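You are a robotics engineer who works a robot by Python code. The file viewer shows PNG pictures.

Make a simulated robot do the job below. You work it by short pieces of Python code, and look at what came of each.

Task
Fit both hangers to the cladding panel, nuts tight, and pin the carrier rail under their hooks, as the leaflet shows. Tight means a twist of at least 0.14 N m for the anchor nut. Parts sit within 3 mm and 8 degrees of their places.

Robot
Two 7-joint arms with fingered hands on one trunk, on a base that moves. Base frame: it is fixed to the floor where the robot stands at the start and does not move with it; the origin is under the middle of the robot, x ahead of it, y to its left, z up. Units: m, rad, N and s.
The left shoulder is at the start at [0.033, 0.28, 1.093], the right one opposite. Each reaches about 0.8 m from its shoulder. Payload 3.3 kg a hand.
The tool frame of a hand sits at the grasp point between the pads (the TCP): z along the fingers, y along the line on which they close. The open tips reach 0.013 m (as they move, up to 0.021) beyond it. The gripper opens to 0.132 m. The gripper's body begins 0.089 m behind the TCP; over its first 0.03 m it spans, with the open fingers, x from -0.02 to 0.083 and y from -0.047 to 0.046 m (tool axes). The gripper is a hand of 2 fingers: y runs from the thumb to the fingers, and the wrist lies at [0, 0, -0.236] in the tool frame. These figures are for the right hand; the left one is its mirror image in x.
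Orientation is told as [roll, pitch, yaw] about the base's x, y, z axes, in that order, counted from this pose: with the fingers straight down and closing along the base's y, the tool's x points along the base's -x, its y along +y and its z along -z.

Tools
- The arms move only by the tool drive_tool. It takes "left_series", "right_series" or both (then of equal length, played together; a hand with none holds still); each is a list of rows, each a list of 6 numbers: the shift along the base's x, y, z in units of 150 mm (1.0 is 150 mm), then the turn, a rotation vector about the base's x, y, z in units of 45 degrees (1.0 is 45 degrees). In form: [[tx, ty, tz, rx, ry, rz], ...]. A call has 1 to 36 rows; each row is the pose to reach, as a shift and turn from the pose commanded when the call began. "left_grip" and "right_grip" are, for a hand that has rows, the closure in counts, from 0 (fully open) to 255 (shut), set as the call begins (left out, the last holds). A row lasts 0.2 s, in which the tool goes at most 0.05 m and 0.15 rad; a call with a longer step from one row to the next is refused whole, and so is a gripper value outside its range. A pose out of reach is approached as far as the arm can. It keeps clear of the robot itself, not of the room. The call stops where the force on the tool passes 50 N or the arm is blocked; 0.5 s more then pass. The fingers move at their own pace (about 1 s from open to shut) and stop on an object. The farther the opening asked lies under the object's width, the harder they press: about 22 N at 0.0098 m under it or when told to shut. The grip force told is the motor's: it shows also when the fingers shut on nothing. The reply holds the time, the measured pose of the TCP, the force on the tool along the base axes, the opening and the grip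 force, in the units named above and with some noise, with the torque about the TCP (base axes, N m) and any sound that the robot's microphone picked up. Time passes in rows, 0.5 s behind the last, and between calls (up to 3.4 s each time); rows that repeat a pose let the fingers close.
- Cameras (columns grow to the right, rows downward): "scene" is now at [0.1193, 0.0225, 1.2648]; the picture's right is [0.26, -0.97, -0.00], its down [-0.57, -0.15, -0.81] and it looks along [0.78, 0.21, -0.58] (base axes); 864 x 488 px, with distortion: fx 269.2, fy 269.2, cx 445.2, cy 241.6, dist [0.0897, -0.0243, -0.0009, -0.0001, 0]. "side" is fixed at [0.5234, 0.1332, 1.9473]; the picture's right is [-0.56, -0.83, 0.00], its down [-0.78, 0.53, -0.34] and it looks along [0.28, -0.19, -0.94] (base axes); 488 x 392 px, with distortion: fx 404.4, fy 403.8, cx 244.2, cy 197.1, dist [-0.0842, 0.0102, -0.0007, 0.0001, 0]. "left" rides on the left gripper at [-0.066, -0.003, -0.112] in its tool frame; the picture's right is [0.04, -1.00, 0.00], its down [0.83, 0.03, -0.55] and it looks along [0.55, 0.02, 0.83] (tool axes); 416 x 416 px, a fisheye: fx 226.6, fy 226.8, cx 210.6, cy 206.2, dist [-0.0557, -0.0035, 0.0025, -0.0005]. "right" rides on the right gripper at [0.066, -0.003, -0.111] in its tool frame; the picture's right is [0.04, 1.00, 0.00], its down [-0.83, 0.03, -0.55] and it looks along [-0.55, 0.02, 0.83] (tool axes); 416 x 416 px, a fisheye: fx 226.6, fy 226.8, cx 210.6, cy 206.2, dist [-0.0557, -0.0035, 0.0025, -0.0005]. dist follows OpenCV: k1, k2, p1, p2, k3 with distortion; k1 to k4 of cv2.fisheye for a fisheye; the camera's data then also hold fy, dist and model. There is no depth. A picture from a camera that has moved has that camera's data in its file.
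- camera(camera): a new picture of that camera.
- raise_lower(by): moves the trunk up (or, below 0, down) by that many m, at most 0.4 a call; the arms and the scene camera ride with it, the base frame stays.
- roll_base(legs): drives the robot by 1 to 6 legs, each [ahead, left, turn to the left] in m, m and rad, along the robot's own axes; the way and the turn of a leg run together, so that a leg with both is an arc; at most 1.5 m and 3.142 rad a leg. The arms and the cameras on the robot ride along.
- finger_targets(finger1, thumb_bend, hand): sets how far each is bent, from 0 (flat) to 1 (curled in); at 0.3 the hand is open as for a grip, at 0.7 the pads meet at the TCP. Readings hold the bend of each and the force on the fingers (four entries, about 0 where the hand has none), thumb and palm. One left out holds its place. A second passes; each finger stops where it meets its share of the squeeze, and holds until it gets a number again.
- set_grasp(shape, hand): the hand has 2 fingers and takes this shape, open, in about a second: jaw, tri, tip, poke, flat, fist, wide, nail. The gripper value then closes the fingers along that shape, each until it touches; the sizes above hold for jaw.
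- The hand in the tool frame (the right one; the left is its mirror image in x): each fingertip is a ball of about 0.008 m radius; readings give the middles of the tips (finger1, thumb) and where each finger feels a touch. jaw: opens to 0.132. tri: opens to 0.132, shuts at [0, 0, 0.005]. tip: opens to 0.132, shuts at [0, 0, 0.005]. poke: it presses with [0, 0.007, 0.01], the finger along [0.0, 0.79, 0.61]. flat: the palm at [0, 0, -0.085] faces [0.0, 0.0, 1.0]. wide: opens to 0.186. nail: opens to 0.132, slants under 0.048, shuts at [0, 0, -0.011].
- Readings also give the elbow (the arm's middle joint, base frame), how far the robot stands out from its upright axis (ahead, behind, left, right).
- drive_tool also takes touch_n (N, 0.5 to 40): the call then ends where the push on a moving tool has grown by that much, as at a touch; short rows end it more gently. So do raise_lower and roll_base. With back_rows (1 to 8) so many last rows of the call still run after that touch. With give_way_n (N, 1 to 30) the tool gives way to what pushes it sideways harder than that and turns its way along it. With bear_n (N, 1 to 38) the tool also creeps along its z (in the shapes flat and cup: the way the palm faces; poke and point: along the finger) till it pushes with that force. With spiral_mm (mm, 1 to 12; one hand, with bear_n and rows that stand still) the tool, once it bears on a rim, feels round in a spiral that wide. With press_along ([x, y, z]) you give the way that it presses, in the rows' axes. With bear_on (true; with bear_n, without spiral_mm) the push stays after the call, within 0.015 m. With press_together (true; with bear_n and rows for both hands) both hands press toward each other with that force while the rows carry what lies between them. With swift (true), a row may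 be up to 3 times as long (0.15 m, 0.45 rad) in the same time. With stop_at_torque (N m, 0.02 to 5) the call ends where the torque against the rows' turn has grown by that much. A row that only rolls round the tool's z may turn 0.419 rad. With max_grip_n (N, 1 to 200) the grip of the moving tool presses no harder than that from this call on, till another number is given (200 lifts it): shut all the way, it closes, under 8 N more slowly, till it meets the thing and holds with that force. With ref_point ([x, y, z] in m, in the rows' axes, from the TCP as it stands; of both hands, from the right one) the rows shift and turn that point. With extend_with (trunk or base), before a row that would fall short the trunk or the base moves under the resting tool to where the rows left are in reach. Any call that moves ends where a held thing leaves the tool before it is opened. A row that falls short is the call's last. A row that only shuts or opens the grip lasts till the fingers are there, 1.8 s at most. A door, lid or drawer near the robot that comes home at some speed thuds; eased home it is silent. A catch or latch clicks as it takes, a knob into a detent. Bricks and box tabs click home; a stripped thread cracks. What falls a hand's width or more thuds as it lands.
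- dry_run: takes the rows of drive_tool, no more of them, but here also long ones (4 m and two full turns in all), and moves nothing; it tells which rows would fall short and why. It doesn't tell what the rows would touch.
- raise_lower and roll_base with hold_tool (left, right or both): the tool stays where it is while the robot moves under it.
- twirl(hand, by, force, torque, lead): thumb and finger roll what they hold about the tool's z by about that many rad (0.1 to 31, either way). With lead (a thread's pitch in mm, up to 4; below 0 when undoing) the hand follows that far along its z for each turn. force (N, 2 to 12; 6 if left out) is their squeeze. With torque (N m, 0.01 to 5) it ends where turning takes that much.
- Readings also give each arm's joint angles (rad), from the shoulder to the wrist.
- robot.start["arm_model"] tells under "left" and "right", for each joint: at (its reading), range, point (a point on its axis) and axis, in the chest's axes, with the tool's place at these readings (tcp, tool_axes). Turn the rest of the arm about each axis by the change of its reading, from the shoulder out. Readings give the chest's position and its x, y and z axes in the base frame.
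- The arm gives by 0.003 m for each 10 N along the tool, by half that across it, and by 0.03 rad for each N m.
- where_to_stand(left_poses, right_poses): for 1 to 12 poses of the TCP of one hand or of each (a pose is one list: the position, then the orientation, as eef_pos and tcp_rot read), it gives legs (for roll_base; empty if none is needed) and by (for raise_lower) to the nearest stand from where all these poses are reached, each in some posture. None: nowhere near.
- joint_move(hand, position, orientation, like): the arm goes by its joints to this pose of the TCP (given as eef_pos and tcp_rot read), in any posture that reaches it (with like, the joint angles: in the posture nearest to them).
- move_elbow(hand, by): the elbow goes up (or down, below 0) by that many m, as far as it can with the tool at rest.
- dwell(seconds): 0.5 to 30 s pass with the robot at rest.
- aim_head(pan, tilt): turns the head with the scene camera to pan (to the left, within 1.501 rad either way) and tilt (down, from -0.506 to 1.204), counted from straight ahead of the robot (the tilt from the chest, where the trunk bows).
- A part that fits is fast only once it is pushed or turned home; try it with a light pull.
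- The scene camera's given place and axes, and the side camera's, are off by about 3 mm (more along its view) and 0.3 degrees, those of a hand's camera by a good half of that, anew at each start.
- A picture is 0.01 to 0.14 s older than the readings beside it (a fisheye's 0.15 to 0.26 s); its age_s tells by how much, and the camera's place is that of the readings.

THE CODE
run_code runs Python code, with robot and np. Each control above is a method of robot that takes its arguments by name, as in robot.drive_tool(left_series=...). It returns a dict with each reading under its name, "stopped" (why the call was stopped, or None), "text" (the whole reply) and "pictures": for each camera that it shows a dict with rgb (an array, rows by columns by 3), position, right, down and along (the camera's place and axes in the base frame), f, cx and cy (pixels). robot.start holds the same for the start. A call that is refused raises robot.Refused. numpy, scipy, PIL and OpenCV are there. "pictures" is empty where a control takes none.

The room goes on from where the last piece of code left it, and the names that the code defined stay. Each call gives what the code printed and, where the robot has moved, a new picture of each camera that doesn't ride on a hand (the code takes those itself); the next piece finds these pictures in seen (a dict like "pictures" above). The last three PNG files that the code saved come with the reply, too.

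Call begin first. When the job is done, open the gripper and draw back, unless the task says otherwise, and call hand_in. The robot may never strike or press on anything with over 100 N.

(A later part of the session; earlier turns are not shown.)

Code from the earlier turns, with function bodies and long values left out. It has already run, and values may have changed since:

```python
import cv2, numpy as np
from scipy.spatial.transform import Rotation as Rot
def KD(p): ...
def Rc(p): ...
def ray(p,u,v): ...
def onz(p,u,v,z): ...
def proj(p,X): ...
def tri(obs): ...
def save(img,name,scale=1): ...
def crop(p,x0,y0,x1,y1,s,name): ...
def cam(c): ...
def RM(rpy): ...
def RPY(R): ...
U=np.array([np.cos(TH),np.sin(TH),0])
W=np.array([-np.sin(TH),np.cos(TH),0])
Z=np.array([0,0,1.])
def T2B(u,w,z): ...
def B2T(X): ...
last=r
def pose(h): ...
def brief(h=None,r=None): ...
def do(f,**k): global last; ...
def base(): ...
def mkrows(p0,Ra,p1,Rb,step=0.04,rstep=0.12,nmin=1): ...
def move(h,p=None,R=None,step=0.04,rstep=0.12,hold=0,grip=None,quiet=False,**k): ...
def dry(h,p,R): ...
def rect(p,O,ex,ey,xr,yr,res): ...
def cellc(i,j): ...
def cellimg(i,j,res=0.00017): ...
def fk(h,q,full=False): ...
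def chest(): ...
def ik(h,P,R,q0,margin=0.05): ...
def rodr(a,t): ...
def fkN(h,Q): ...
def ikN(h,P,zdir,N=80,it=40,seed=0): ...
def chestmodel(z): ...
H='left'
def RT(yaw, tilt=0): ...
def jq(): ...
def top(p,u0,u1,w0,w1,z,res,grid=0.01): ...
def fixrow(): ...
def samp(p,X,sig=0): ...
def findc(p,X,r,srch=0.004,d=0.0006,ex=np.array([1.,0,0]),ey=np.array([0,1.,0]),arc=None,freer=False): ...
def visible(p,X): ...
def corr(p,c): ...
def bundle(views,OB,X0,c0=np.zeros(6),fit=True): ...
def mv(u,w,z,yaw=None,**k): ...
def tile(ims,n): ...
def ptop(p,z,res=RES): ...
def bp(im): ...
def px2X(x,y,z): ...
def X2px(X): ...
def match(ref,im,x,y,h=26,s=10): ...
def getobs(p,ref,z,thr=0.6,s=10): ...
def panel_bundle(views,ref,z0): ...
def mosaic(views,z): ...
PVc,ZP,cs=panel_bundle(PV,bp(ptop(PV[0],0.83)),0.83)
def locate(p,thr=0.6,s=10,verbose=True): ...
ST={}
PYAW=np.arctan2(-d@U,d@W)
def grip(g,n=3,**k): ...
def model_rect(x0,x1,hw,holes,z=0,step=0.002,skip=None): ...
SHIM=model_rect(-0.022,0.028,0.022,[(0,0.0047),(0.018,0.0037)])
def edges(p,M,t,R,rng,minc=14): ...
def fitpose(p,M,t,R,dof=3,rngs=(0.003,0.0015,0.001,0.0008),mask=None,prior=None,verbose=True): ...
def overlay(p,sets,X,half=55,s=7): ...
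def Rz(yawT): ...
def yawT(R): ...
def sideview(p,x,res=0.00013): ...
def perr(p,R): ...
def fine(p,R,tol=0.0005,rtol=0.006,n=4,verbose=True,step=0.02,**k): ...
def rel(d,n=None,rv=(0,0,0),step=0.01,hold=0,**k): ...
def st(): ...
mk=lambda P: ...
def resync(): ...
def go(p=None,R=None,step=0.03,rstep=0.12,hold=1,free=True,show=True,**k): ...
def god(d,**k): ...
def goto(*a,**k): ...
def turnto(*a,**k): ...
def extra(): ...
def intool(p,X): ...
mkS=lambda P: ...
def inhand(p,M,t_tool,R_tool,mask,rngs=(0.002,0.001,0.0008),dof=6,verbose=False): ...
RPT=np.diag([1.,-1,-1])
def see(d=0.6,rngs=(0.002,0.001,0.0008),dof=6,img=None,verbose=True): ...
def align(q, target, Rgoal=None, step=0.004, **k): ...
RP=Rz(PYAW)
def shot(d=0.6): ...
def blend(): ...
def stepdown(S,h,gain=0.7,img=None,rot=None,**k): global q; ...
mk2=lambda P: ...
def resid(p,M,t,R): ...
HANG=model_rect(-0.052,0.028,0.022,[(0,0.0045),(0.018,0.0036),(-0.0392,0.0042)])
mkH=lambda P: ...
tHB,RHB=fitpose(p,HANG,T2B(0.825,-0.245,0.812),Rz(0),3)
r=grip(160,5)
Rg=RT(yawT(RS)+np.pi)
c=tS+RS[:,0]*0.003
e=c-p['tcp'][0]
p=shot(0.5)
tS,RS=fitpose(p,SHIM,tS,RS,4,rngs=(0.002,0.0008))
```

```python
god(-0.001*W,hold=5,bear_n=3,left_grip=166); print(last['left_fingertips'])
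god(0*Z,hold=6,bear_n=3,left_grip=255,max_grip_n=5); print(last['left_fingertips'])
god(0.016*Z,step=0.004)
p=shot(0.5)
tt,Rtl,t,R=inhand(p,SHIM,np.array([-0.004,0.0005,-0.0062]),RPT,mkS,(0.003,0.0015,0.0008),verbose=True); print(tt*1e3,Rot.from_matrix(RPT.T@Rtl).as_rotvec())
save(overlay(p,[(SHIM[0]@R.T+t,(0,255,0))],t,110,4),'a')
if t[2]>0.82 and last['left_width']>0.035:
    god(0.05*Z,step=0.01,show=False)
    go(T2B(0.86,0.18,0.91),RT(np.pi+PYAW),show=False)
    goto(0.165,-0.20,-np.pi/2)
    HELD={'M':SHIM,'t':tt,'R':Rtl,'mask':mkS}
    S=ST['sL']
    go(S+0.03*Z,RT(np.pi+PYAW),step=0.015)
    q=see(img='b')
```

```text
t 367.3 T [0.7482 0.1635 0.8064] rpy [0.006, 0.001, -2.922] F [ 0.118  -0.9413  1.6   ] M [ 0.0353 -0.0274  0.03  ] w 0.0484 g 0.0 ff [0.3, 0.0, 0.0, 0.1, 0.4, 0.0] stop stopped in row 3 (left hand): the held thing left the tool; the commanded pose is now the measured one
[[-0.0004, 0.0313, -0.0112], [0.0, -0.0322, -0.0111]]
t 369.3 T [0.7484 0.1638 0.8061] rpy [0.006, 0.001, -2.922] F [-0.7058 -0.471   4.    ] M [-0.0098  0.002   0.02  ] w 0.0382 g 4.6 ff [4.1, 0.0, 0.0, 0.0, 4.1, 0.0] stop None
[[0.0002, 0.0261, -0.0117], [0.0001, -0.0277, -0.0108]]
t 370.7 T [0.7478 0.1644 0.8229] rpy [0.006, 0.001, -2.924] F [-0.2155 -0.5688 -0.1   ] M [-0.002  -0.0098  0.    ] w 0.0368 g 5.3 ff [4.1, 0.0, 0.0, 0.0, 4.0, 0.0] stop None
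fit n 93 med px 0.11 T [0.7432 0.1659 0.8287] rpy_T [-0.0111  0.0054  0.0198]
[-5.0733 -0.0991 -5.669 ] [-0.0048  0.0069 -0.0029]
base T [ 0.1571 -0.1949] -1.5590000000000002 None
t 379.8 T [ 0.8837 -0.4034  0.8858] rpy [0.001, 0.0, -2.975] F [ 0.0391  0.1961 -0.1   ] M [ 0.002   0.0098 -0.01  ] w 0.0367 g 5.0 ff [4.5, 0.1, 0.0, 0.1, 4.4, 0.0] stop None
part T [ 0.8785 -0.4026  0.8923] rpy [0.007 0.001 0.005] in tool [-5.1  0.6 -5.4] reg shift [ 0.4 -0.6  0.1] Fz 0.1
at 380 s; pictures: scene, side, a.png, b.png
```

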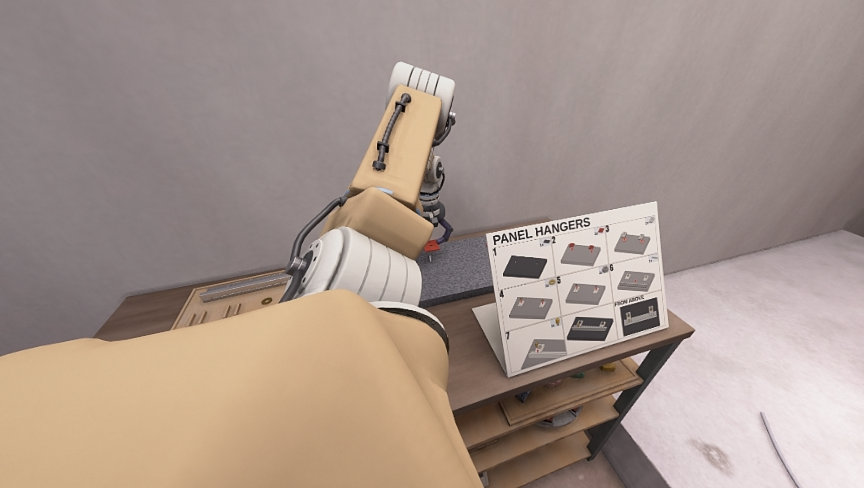

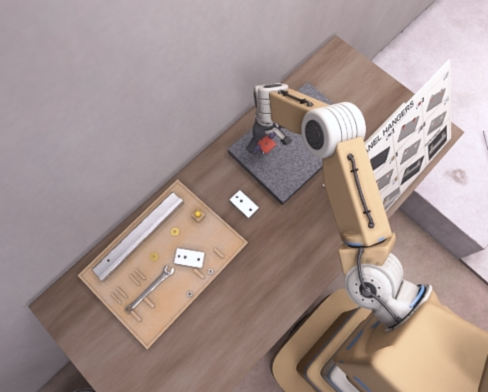

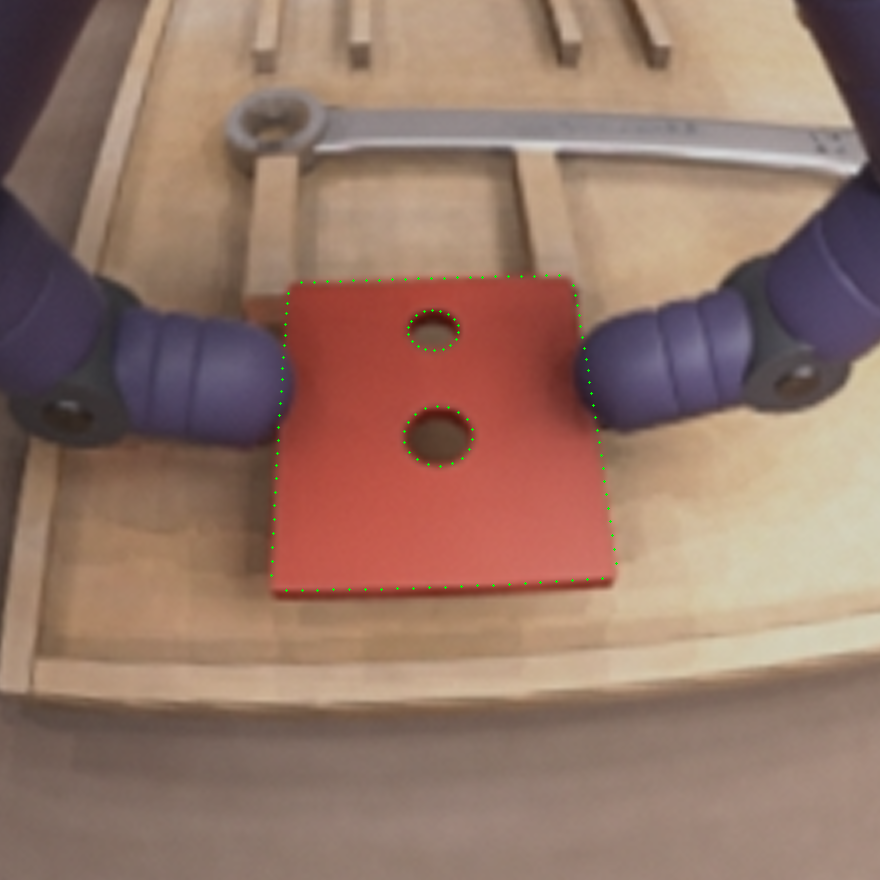

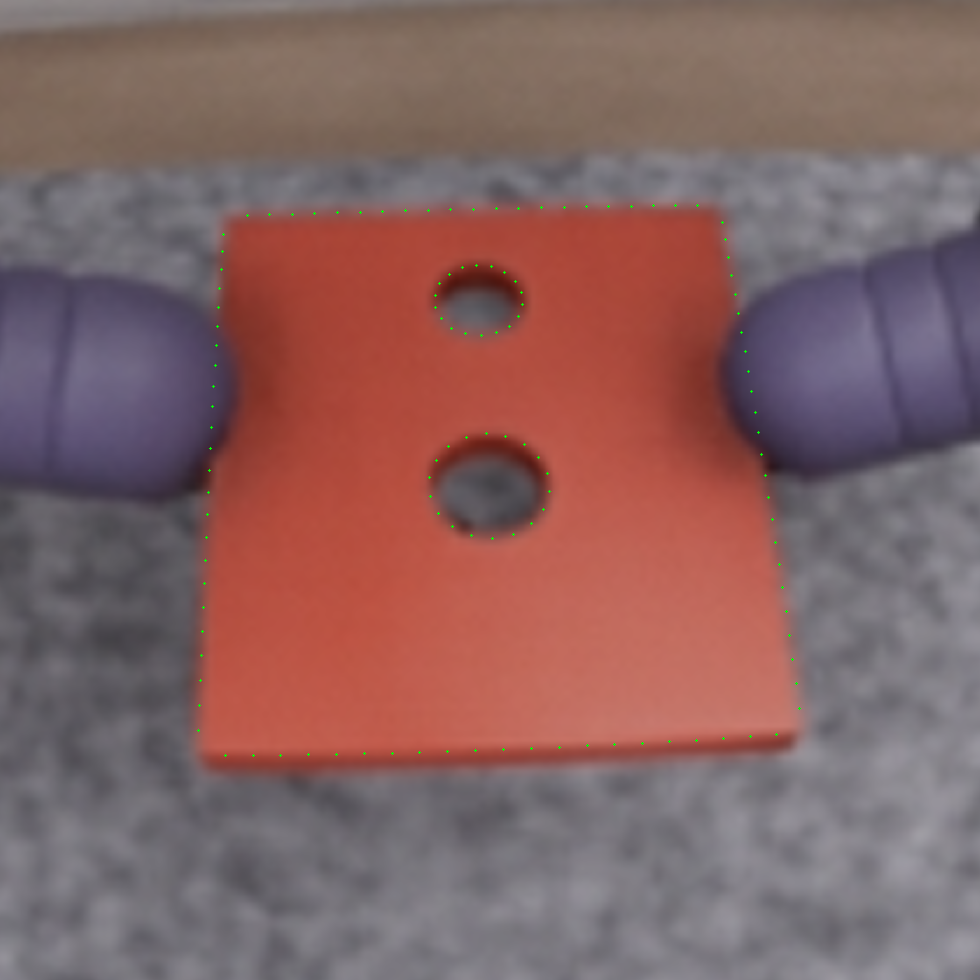

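```python
def lat(S): return np.linalg.norm((q['t']-S)[:2])
stepdown(S,0.010,gain=1.0,rot=RP)
stepdown(S,0.006)
for i in range(4):
    if lat(S)<0.0007: break
    stepdown(S,0.0055,gain=0.6)
if lat(S)<0.0009:
    stepdown(S,0.001,gain=0.5,touch_n=3,img='a')
    HELD['mask']=lambda P:mkS(P)&(np.hypot(P[:,0]-0.009,P[:,1])>0.016)
    for h in (-0.004,-0.009,-0.013,-0.017,-0.0205):
        r=stepdown(S,h,img='b',touch_n=3)
        if r['stopped'] or abs(q['R'][2,0])>0.08: break
```

```text
err [-0.2  2.2  8.5] rpy [0.008 0.002 0.004] in tool [-5.1  0.6 -5.4] F [-0.1 -0.3 -0.4] ff 4.4 4.4 None
err [0.2 1.5 5.9] rpy [0.004 0.    0.004] in tool [-5.1  0.1 -5.2] F [-0.  -0.6 -0.2] ff 4.7 4.6 None
err [0.4 0.7 5.9] rpy [0.001 0.    0.004] in tool [-5.1  0.  -5.2] F [ 0.5  0.5 -0.7] ff 4.7 4.7 None
err [-0.1 -0.3  5.9] rpy [ 0.002 -0.001  0.004] in tool [-5.1  0.1 -5.1] F [-0.9  0.3 -0.3] ff 4.7 4.5 None
err [ 0.7 -0.5 -0.3] rpy [0.003 0.004 0.005] in tool [-5.1 -0.  -5.1] F [-1.3  0.1  0.4] ff 4.9 4.5 None
err [-0.4 -0.3 -3.8] rpy [ 0.002 -0.002  0.004] in tool [-5.  -0.  -5.1] F [-0.1 -0.9  0.3] ff 4.7 4.7 None
err [ 0.7 -0.1 -8.2] rpy [0.005 0.004 0.003] in tool [-5.1  0.  -5.1] F [-1.   0.4  0.5] ff 4.8 4.5 None
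err [  0.3   0.2 -14.1] rpy [ 0.014 -0.1    0.003] in tool [-5.1 -0.  -4.5] F [ 0.  -0.4  0.2] ff 4.8 4.7 None
at 395 s; pictures: scene, side, a.png, b.png
```

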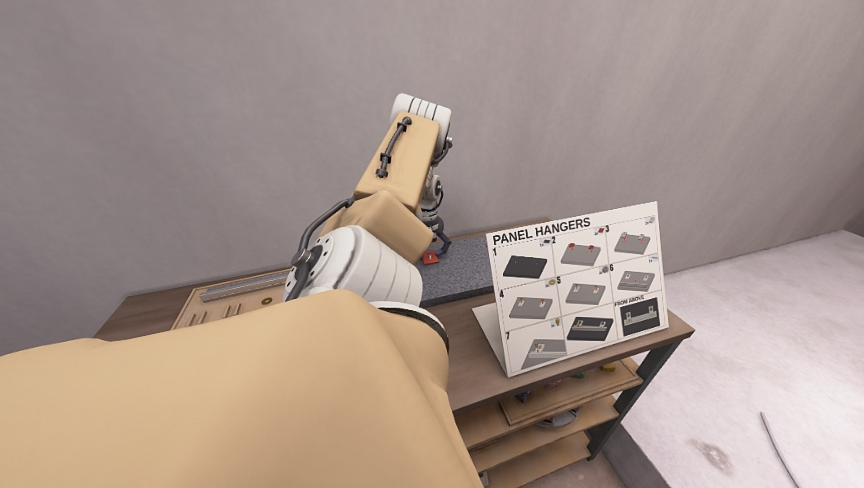

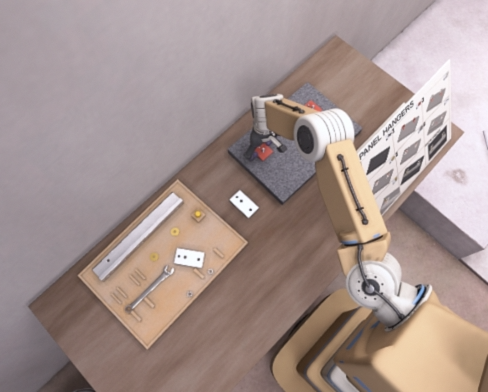

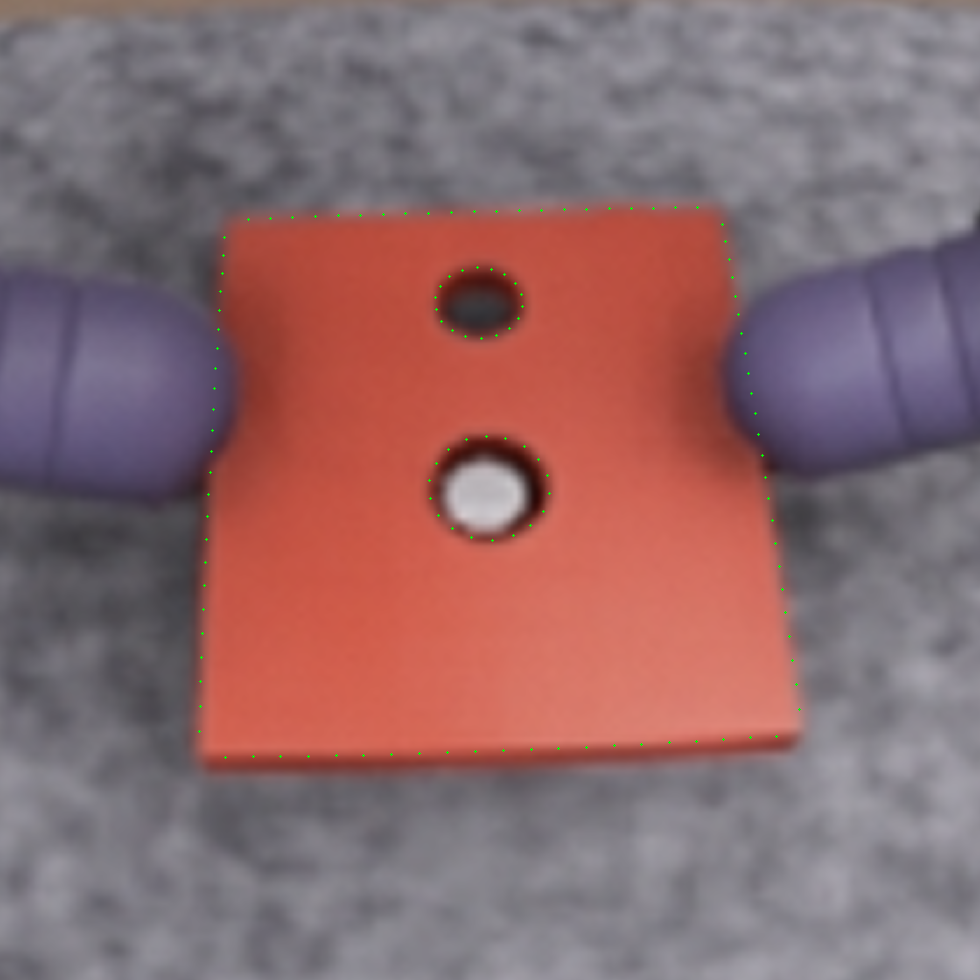

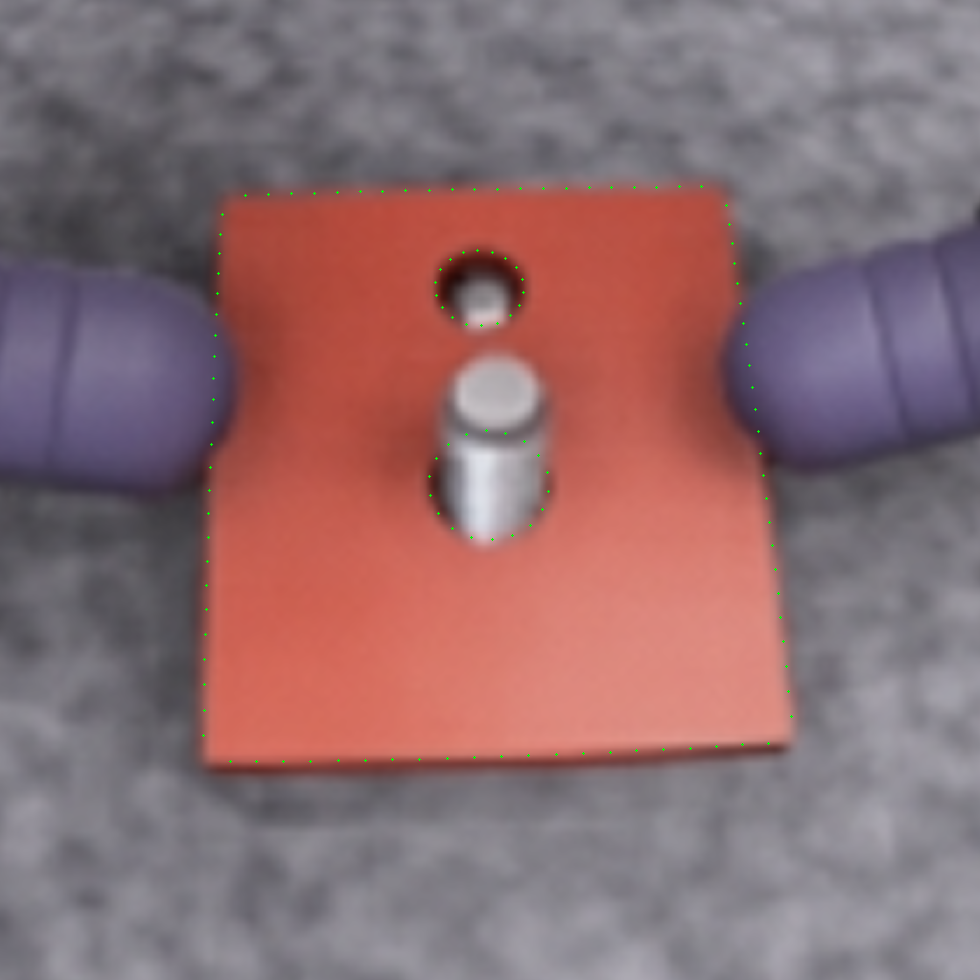

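```python
stepdown(S-0.0004*U,-0.0145,gain=1.0,touch_n=3)
stepdown(S-0.0002*U,-0.0165,gain=0.7,touch_n=3,img='a')
```

```text
err [  0.   -0.2 -14.1] rpy [ 0.012 -0.102  0.003] in tool [-5.1 -0.  -4.5] F [ 0.6  0.4 -0.8] ff 4.9 4.7 None
err [ -0.4   0.3 -16.5] rpy [ 0.009 -0.101  0.004] in tool [-5.1 -0.  -4.5] F [-0.6  0.3 -0.6] ff 4.9 4.7 None
at 397 s; pictures: scene, side, a.png
```

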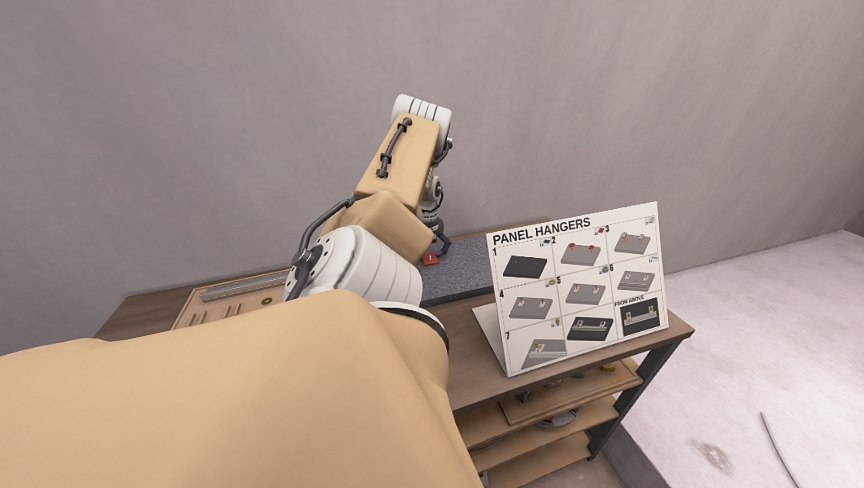

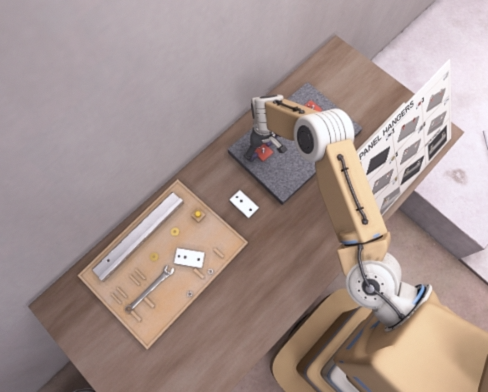

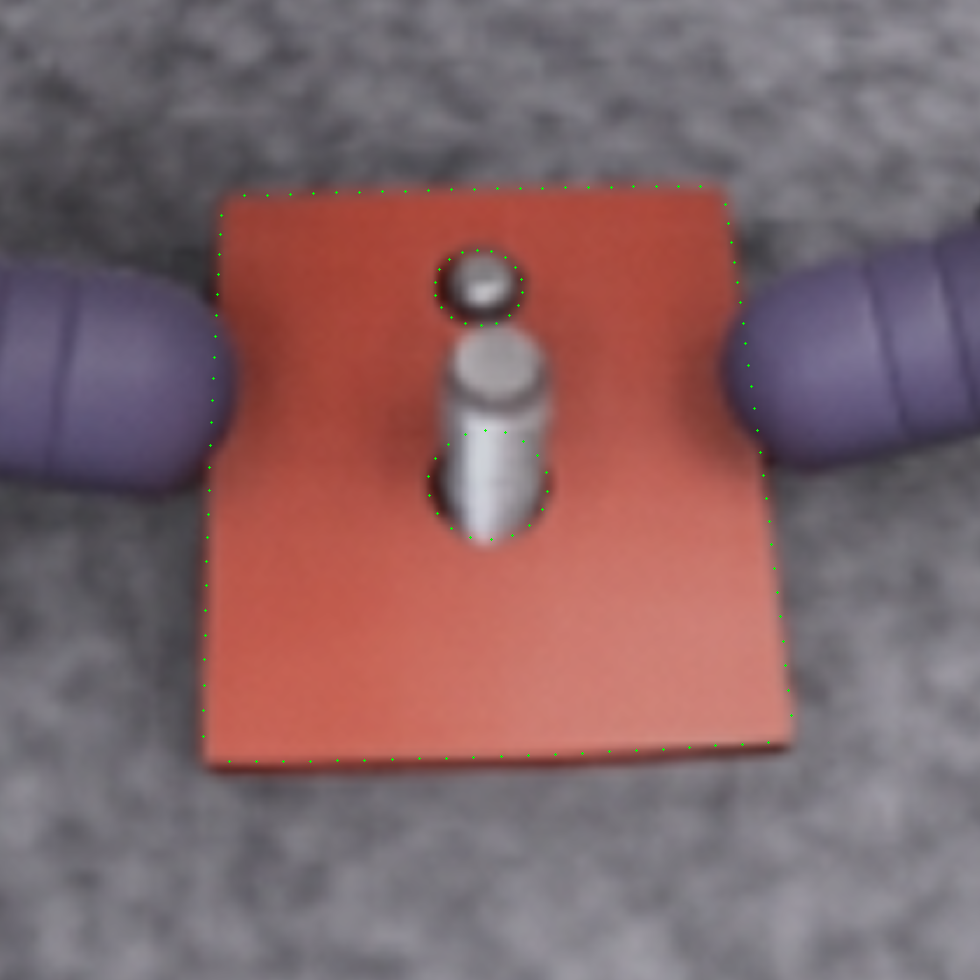

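```python
stepdown(S,-0.0205,gain=0.5,touch_n=3)
god(0*Z,hold=4,left_grip=161)
god(0.04*Z,step=0.005)
q=locate(shot())
t,R=fitpose(q,SHIM,np.r_[S[:2],ZP+0.003],RP,6,mask=mk2); print(B2T(t-S),t[2]-ZP)
save(overlay(q,[(SHIM[0]@R.T+t,(0,255,0))],t,70,7),'a')
```

```text
err [ -0.6  -0.1 -19.5] rpy [ 0.007 -0.092  0.005] in tool [-5.  -0.2 -4.5] F [3.5 0.1 0.5] ff 4.8 4.9 None
t 400.4 T [ 0.887  -0.3994  0.8326] rpy [0.001, 0.001, -2.975] F [-0.1766  0.1372  0.3   ] M [-0.0059  0.0216 -0.05  ] w 0.0488 g 0.1 ff [0.1, 0.0, 0.0, 0.0, 0.0, 0.0] stop None
t 402.6 T [ 0.8875 -0.3998  0.871 ] rpy [0.001, 0.001, -2.975] F [-1.1177 -0.4907  1.    ] M [0.0333 0.0137 0.01  ] w 0.0488 g 0.1 ff [0.0, 0.0, 0.0, 0.0, 0.1, 0.0] stop None
loc n 53 med px 0.03 corr [-1.4  0.6 -0.6 -0.1  0.2 -0.9]
fit n 82 med px 0.16 T [ 0.8836 -0.3993  0.8349] rpy_T [-0.0193  0.0048 -0.0335]
[-0.0002 -0.0001 -0.0216] 0.0039185468189220085
at 403 s; pictures: scene, side, a.png
```

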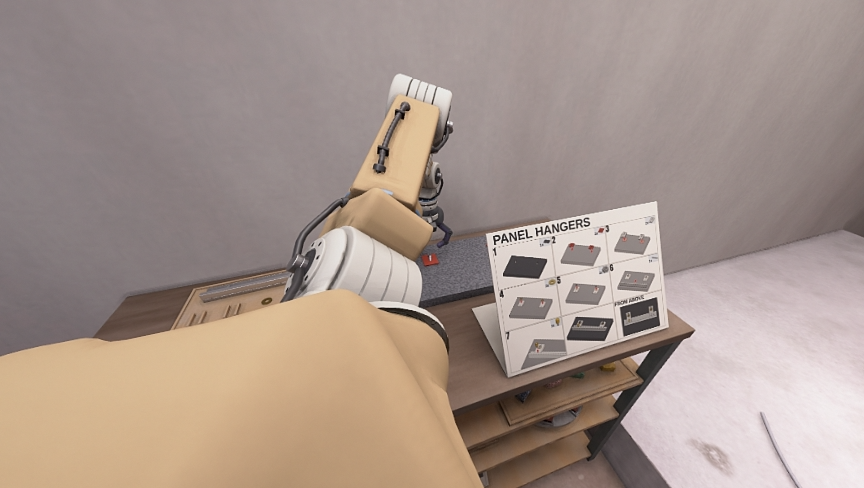

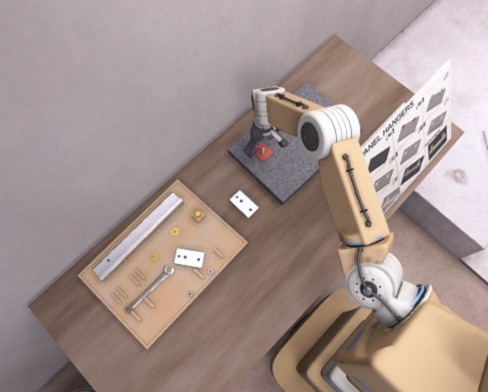

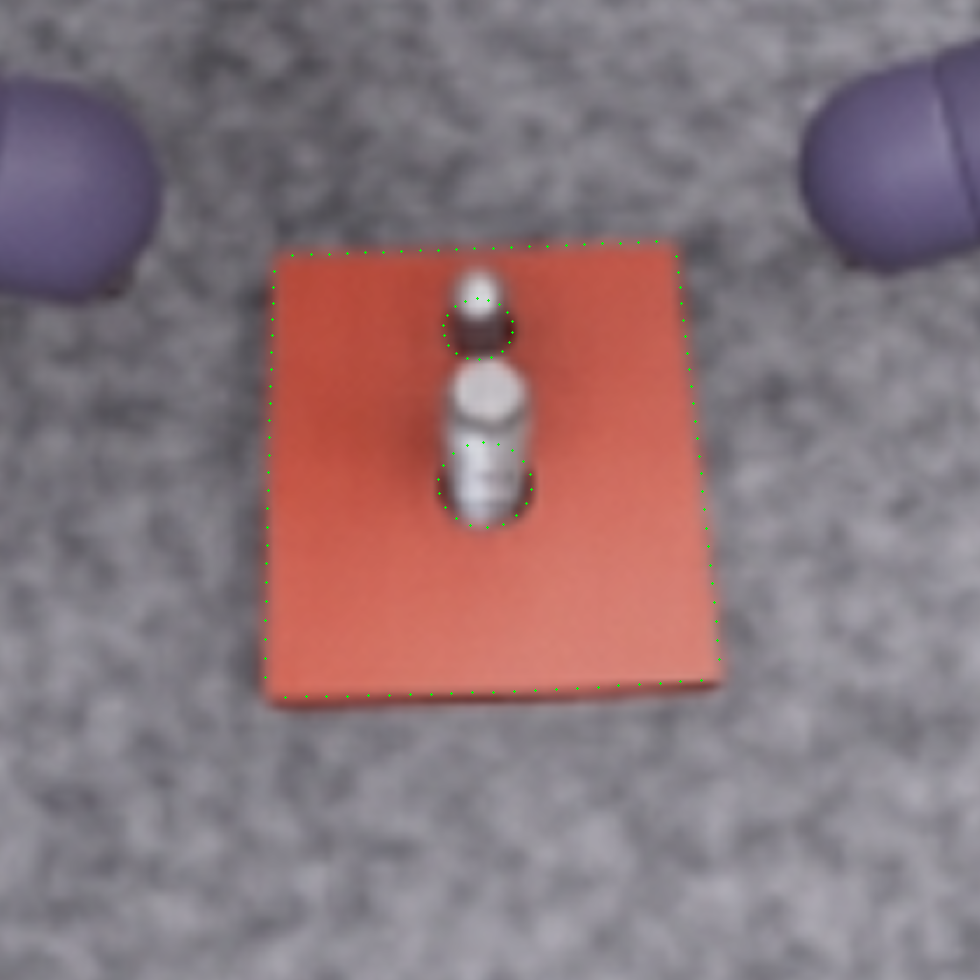

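```python
go(T2B(0.85,-0.38,0.91),RT(np.pi),show=False)
do('set_grasp',shape='jaw',hand=H); grip(145,3,max_grip_n=200)
goto(0.165,-0.09,-np.pi/2)
go(T2B(0.822,-0.245,0.835),RT(np.pi),step=0.02); jq()
p=shot(); tH,RH=fitpose(p,HANG,tHB,RHB,4); c=tH-0.003*RH[:,0]; e=c-p['tcp'][0]
god(e+0.002*Z,R=RT(yawT(RH)+np.pi),step=0.003,touch_n=3)
p=shot(); tH,RH=fitpose(p,HANG,tH,RH,4); t6,R6=fitpose(p,HANG,tH,RH,6); print(intool(p,tH)*1e3)
save(overlay(p,[(HANG[0]@RH.T+tH,(0,255,0))],tH,110,5),'a')
```

```text
base T [ 0.1655 -0.0935] -1.576 None
t 410.7 T [ 0.8248 -0.2456  0.8361] rpy [0.0, 0.002, -2.948] F [ 0.1961 -0.0391  0.1   ] M [-0.002  -0.0098 -0.01  ] w 0.0564 g 0.1 ff [0.0, 0.1, 0.1, 0.0, 0.0, 0.0] stop None
q [2.41, 0.833, 2.063, 1.71, 0.394, 0.375, 2.066] elbowT [ 0.6783 -0.2516  1.3018] chestz 1.1799
fit n 174 med px 0.17 T [ 0.8248 -0.2451  0.8118] rpy_T [0.     0.     0.0043]
t 413.7 T [ 0.8206 -0.2447  0.8147] rpy [0.001, 0.0, -2.939] F [-0.2157 -0.0589 -0.6   ] M [ 0.0059 -0.0216 -0.02  ] w 0.0567 g 0.0 ff [0.3, 0.0, 0.1, 0.0, 0.0, 0.0] stop stopped in row 9 (left hand): the force on the tool changed by as much as was asked; the commanded pose now lies on the row's line, as far along as the tool got
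fit n 174 med px 0.20 T [ 0.8252 -0.2444  0.8124] rpy_T [0.     0.     0.0025]
fit n 174 med px 0.17 T [ 0.8253 -0.2444  0.8122] rpy_T [ 0.0075 -0.01    0.0025]
[4.5008 0.1289 2.2517]
at 414 s; pictures: scene, side, a.png
```

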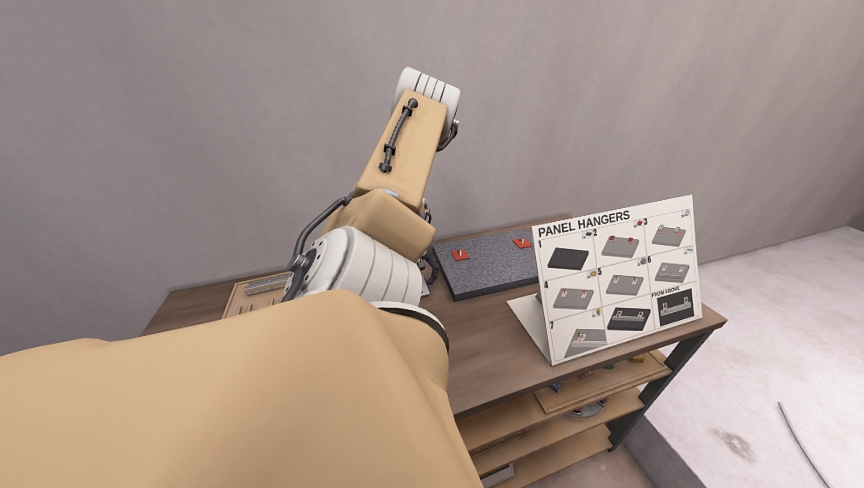

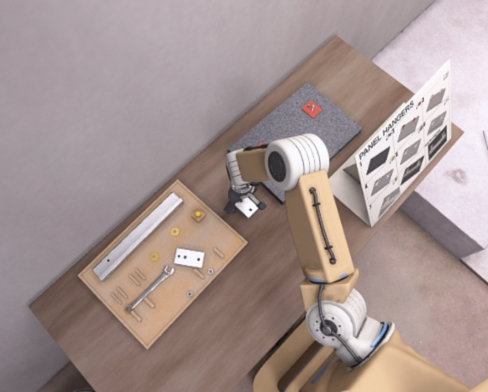

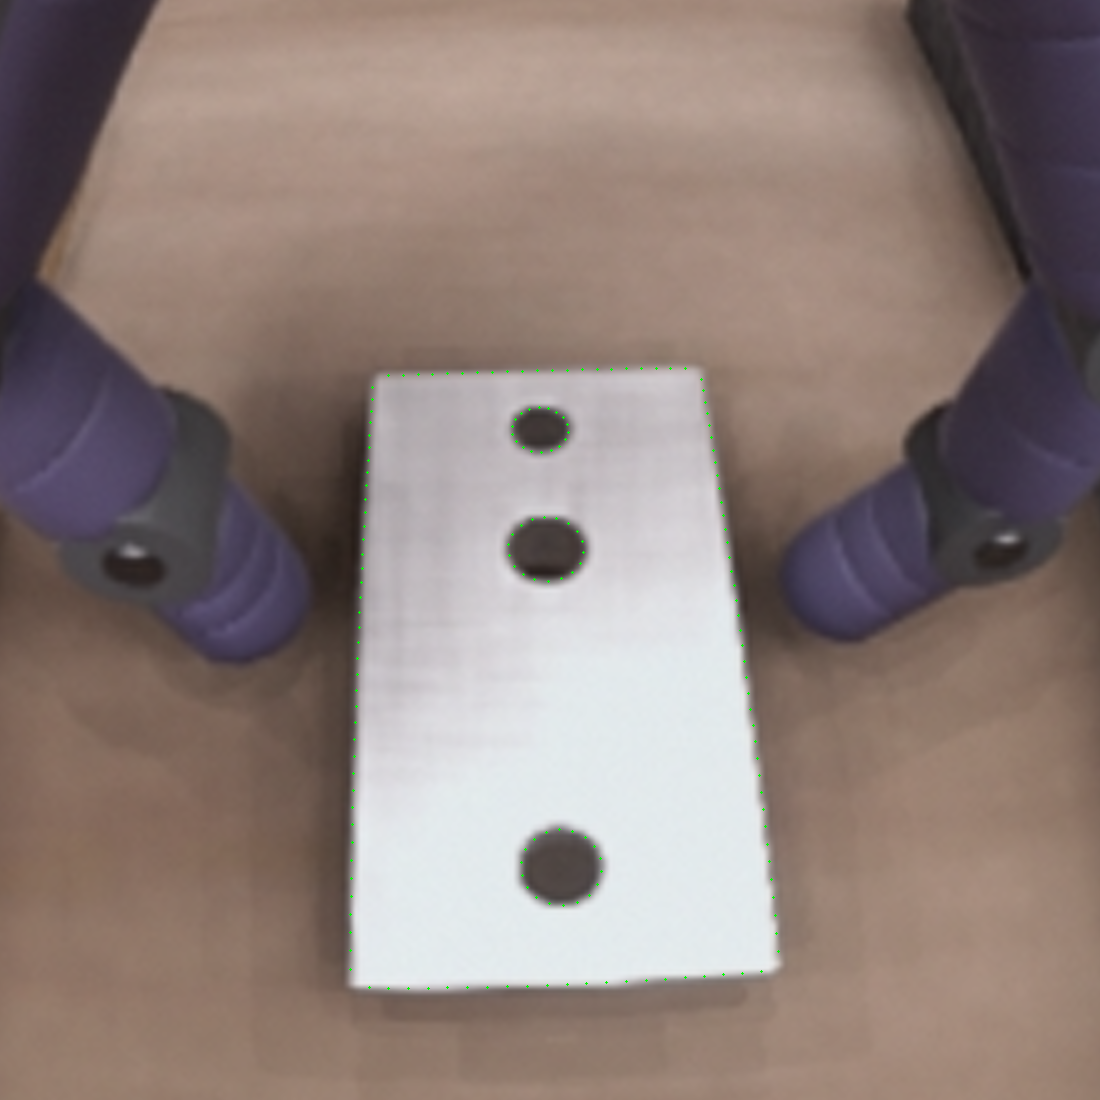

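```python
god(0.0003*Z,hold=5,left_grip=255,max_grip_n=14); print(last['left_fingertips'])
god(0.02*Z,step=0.004,show=False)
god(0.065*Z,step=0.015)
p=shot()
tt,Rtl,t,R=inhand(p,HANG,np.array([0.0045,0,0.0025]),RPT,mkH,(0.003,0.002,0.001,0.0008),verbose=True); print(tt*1e3,Rot.from_matrix(RPT.T@Rtl).as_rotvec())
HELD={'M':HANG,'t':tt,'R':Rtl,'mask':mkH}
goto(0.165,-0.20,-np.pi/2)
S=ST['sL']
go(S+0.035*Z-0.004*U,RT(np.pi+PYAW),step=0.015)
q=see(img='a')
stepdown(S,0.018,gain=1.0,img='b')
```

```text
t 416.4 T [ 0.8207 -0.2448  0.8144] rpy [-0.001, 0.0, -2.939] F [0.1764 0.3727 0.    ] M [-0.0078  0.0118  0.02  ] w 0.0396 g 14.0 ff [12.4, 0.1, 0.0, 0.1, 12.4, 0.0] stop None
[[0.0002, 0.0273, 0.005], [-0.0001, -0.0262, 0.0044]]
t 419.8 T [ 0.8206 -0.2456  0.8985] rpy [-0.001, 0.0, -2.939] F [-0.2942  0.0587 -0.8   ] M [-0.0392  0.0078  0.01  ] w 0.0396 g 14.4 ff [12.4, 0.0, 0.0, 0.0, 12.4, 0.0] stop None
fit n 133 med px 0.21 T [ 0.8246 -0.2459  0.8979] rpy_T [-0.0064 -0.0146  0.0011]
[4.5511 0.6629 2.3291] [-0.0056 -0.0124 -0.0027]
base T [ 0.169 -0.193] -1.57 None
t 423.9 T [ 0.8805 -0.3993  0.8912] rpy [0.001, -0.002, -2.974] F [ 0.5688 -0.2155 -1.3   ] M [0.0216 0.0059 0.01  ] w 0.0396 g 14.1 ff [12.5, 0.0, 0.0, 0.0, 12.4, 0.1] stop None
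part T [ 0.8842 -0.3994  0.8893] rpy [-0.001 -0.013  0.   ] in tool [4.6 0.6 2.2] reg shift [-0.3 -0.5 -0.5] Fz -1.2
err [ 0.4  1.  17.7] rpy [-0.002 -0.012  0.001] in tool [4.6 0.6 2.2] F [-0.2 -0.5  0. ] ff 12.5 12.5 None
at 427 s; pictures: scene, side, a.png, b.png
```

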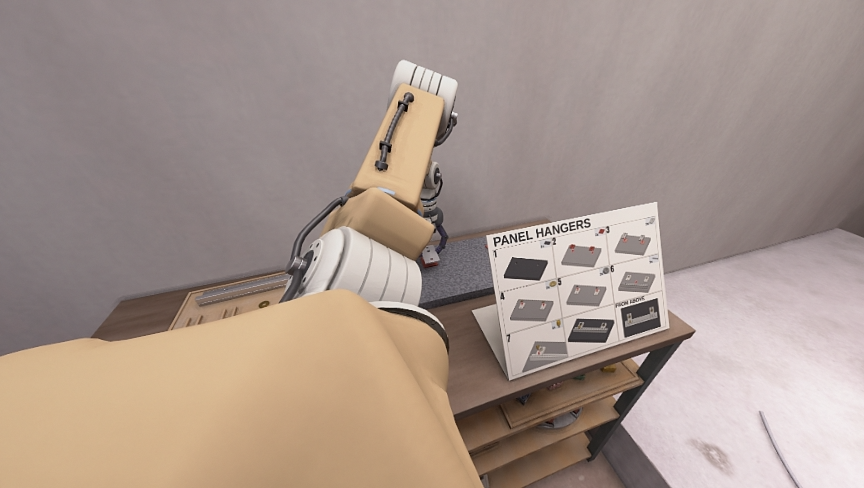

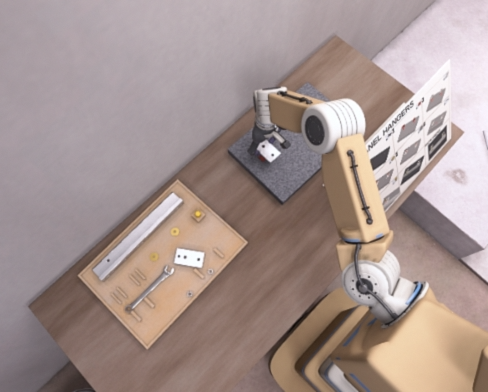

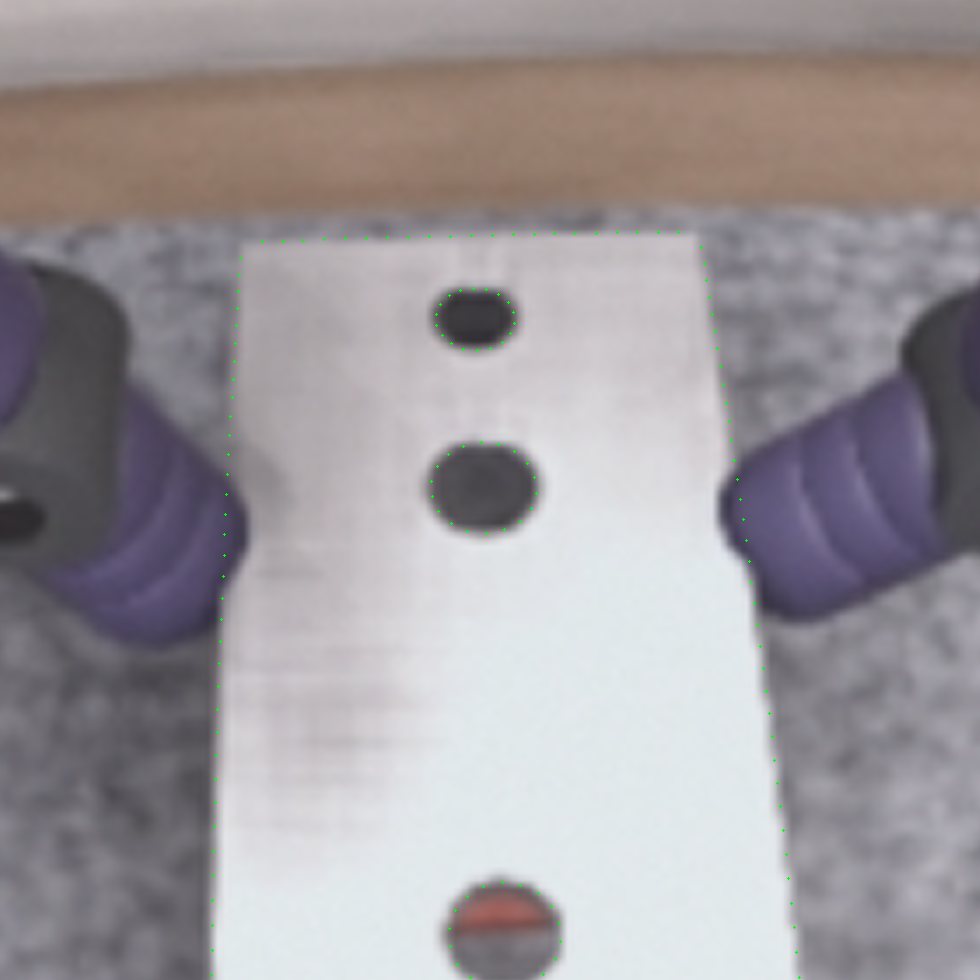

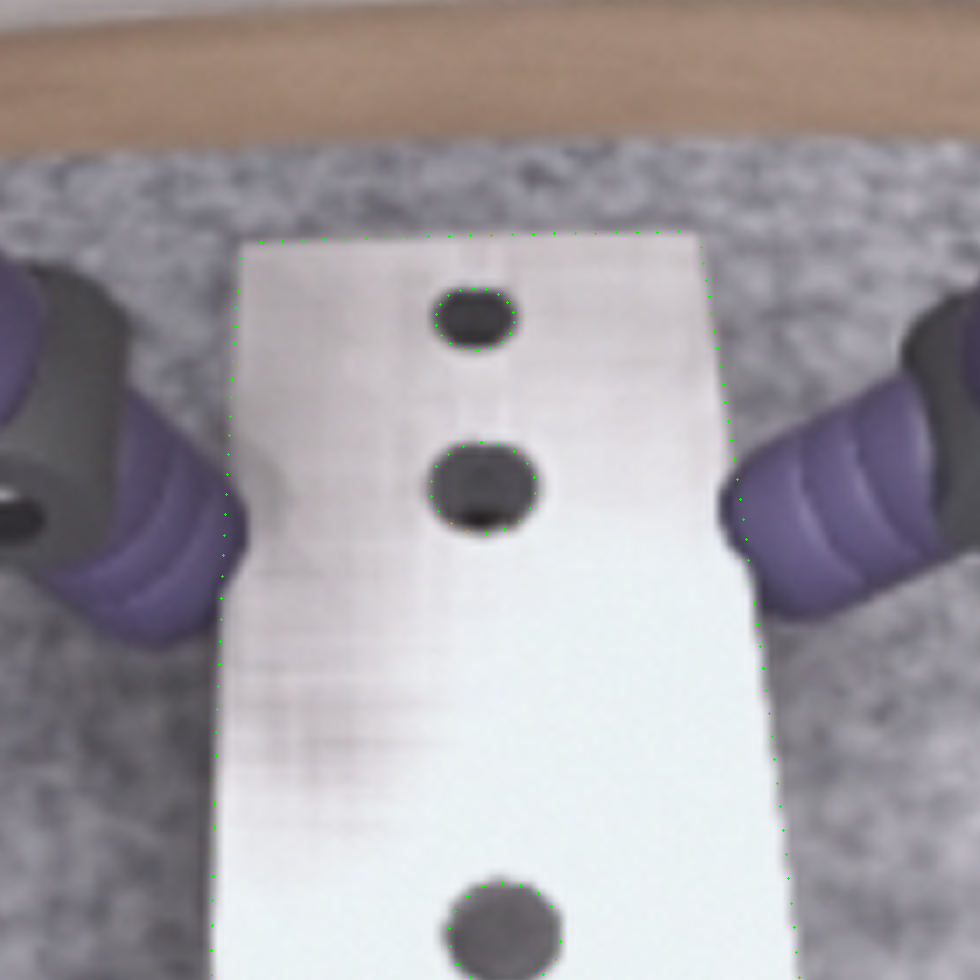

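```python
def insert_hanger(S):
    S2=S-0.0003*U
    stepdown(S2,0.015,gain=0.6)
    for i in range(5):
        if lat(S2)<0.0006: break
        stepdown(S2,0.0148,gain=0.5)
    for h in (0.0105,0.006,0.001,-0.0035,-0.007,-0.0095):
        if h<0.002: HELD['mask']=lambda P:mkH(P)&(np.hypot(P[:,0]-0.009,P[:,1])>0.016)
        r=stepdown(S2,h,gain=0.5,img='a',touch_n=3.5)
        if r['stopped'] or abs(q['R'][2,0])>0.05 or abs(q['t'][2]-S[2]-h)>0.0025: break
insert_hanger(S)
```

```text
err [ 0.5 -0.8 15.6] rpy [-0.001 -0.013  0.001] in tool [4.6 0.6 2.2] F [ 0.   0.  -0.3] ff 12.5 12.5 None
err [ 0.1 -0.3 14.4] rpy [ 0.    -0.013  0.001] in tool [4.6 0.6 2.2] F [-0.1 -0.5 -1.1] ff 12.5 12.5 None
err [-0.3 -1.3 10.4] rpy [ 0.004 -0.018  0.001] in tool [4.6 1.6 2.5] F [ 0.3  0.8 -0.8] ff 13.0 13.3 None
err [-0.2 -0.5  5.1] rpy [ 0.001 -0.017  0.001] in tool [4.6 1.6 2.5] F [ 0.8  0.5 -1.3] ff 13.0 13.1 None
err [-0.5 -0.5  0.6] rpy [ 0.019 -0.026  0.   ] in tool [4.7 1.6 2.4] F [ 0.7 -1.8 -0.7] ff 13.2 12.9 None
err [-0.2  0.6 -2.9] rpy [ 0.003 -0.021  0.001] in tool [4.6 1.5 2.5] F [ 0.4  0.2 -1.2] ff 13.2 12.8 None
err [-0.1 -0.4 -6.5] rpy [-0.001 -0.018  0.001] in tool [4.6 1.5 2.6] F [ 0.6 -0.1 -0.5] ff 13.1 13.2 None
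err [-0.4  0.2 -9.3] rpy [ 0.    -0.016  0.001] in tool [4.6 1.5 2.6] F [-0.5  1.1 -0.8] ff 13.1 13.1 None
at 439 s; pictures: scene, side, a.png
```

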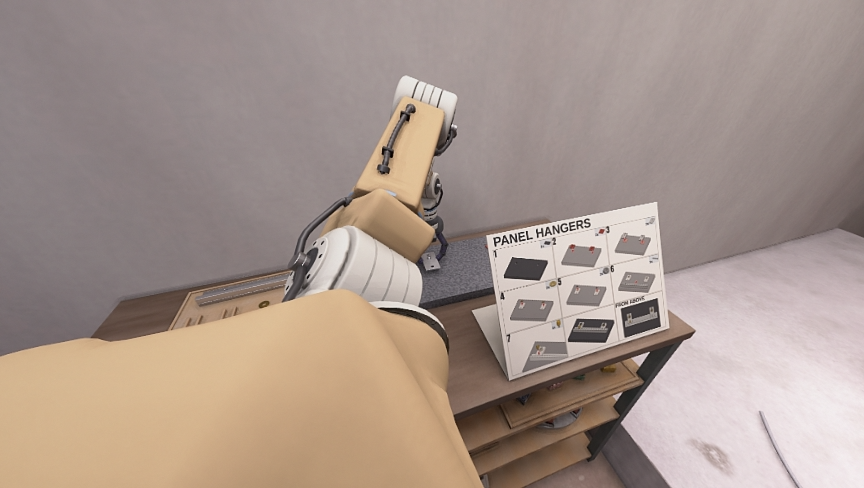

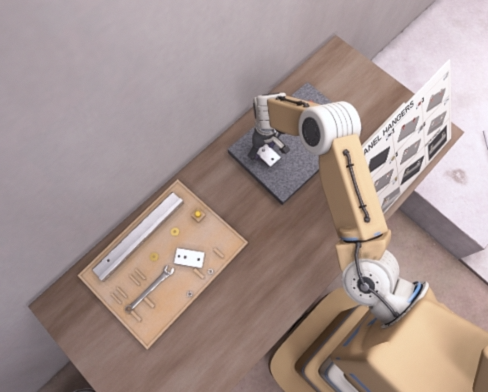

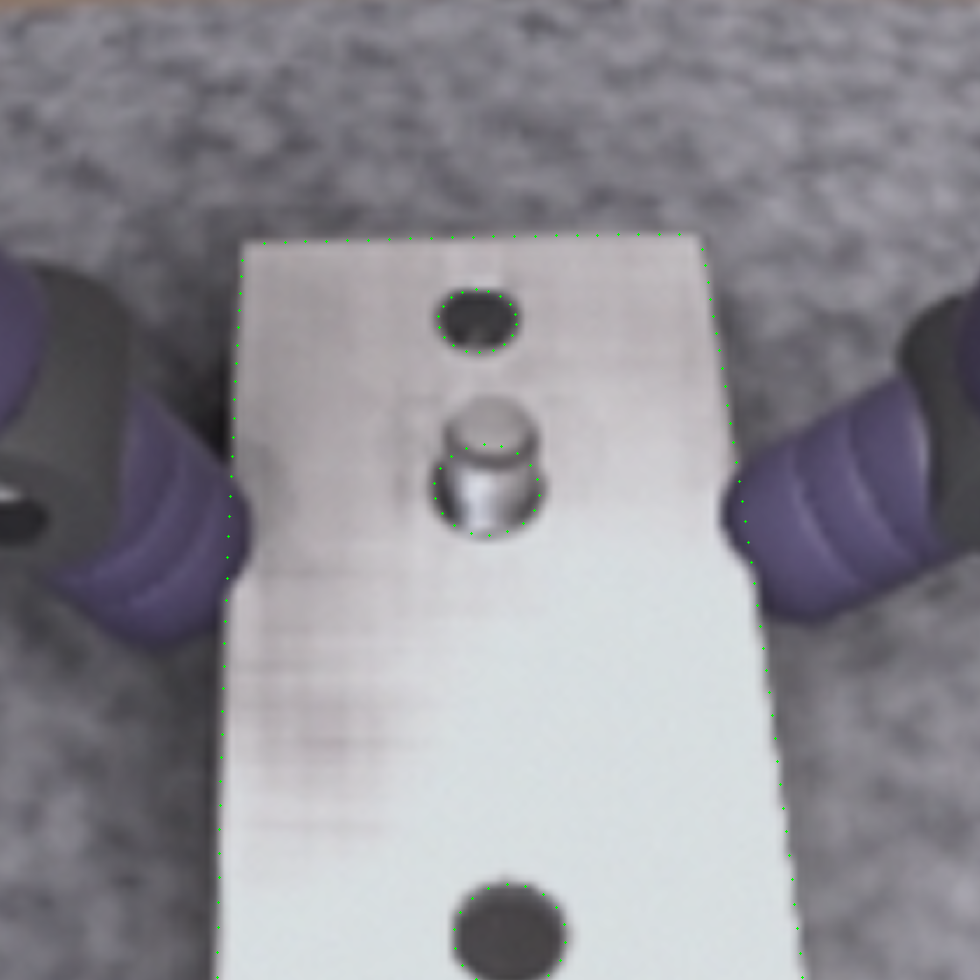

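```python
def seat_hanger(S):
    global q
    god(-0.004*Z,step=0.0007,touch_n=3)
    q=see()
    god(0*Z,hold=3,left_grip=140)
    god(0.045*Z,step=0.008,show=False)
    q=locate(shot())
    t,R=fitpose(q,HANG,np.r_[S[:2],ZP+0.015],RP,6,mask=lambda P:(np.hypot(P[:,0]-0.009,P[:,1])>0.016)); print(B2T(t-S)*1e3,t[2]-ZP)
    save(overlay(q,[(HANG[0]@R.T+t,(0,255,0))],t-0.012*U,80,6),'a')
    return t,R
tHL,RHL=seat_hanger(S)
```

```text
t 440.5 T [ 0.8799 -0.3967  0.849 ] rpy [0.004, -0.002, -2.977] F [ 0.0787 -0.6275  0.4   ] M [-0.0353  0.0274 -0.02  ] w 0.0382 g 14.2 ff [13.3, 0.1, 0.0, 0.0, 13.2, 0.0] stop stopped in row 5 (left hand): the force on the tool changed by as much as was asked; the commanded pose now lies on the row's line, as far along as the tool got
part T [ 0.8837 -0.3989  0.8463] rpy [-0.001 -0.006  0.002] in tool [4.6 1.5 2.4] reg shift [ 1.2 -0.1 -0.5] Fz -0.5
t 442.7 T [ 0.8789 -0.3979  0.8491] rpy [0.004, -0.002, -2.977] F [1.2747 0.2555 0.5   ] M [-0.0255 -0.0255  0.01  ] w 0.0602 g 0.1 ff [0.1, 0.0, 0.0, 0.1, 0.0, 0.0] stop None
loc n 50 med px 0.03 corr [ 0.3  1.   0.6  1.9 -0.4 -1.2]
fit n 138 med px 0.17 T [ 0.8835 -0.3988  0.846 ] rpy_T [-0.0126 -0.0003 -0.0288]
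[ -0.3417   0.4248 -10.496 ] 0.015023232455713242
at 445 s; pictures: scene, side, a.png
```

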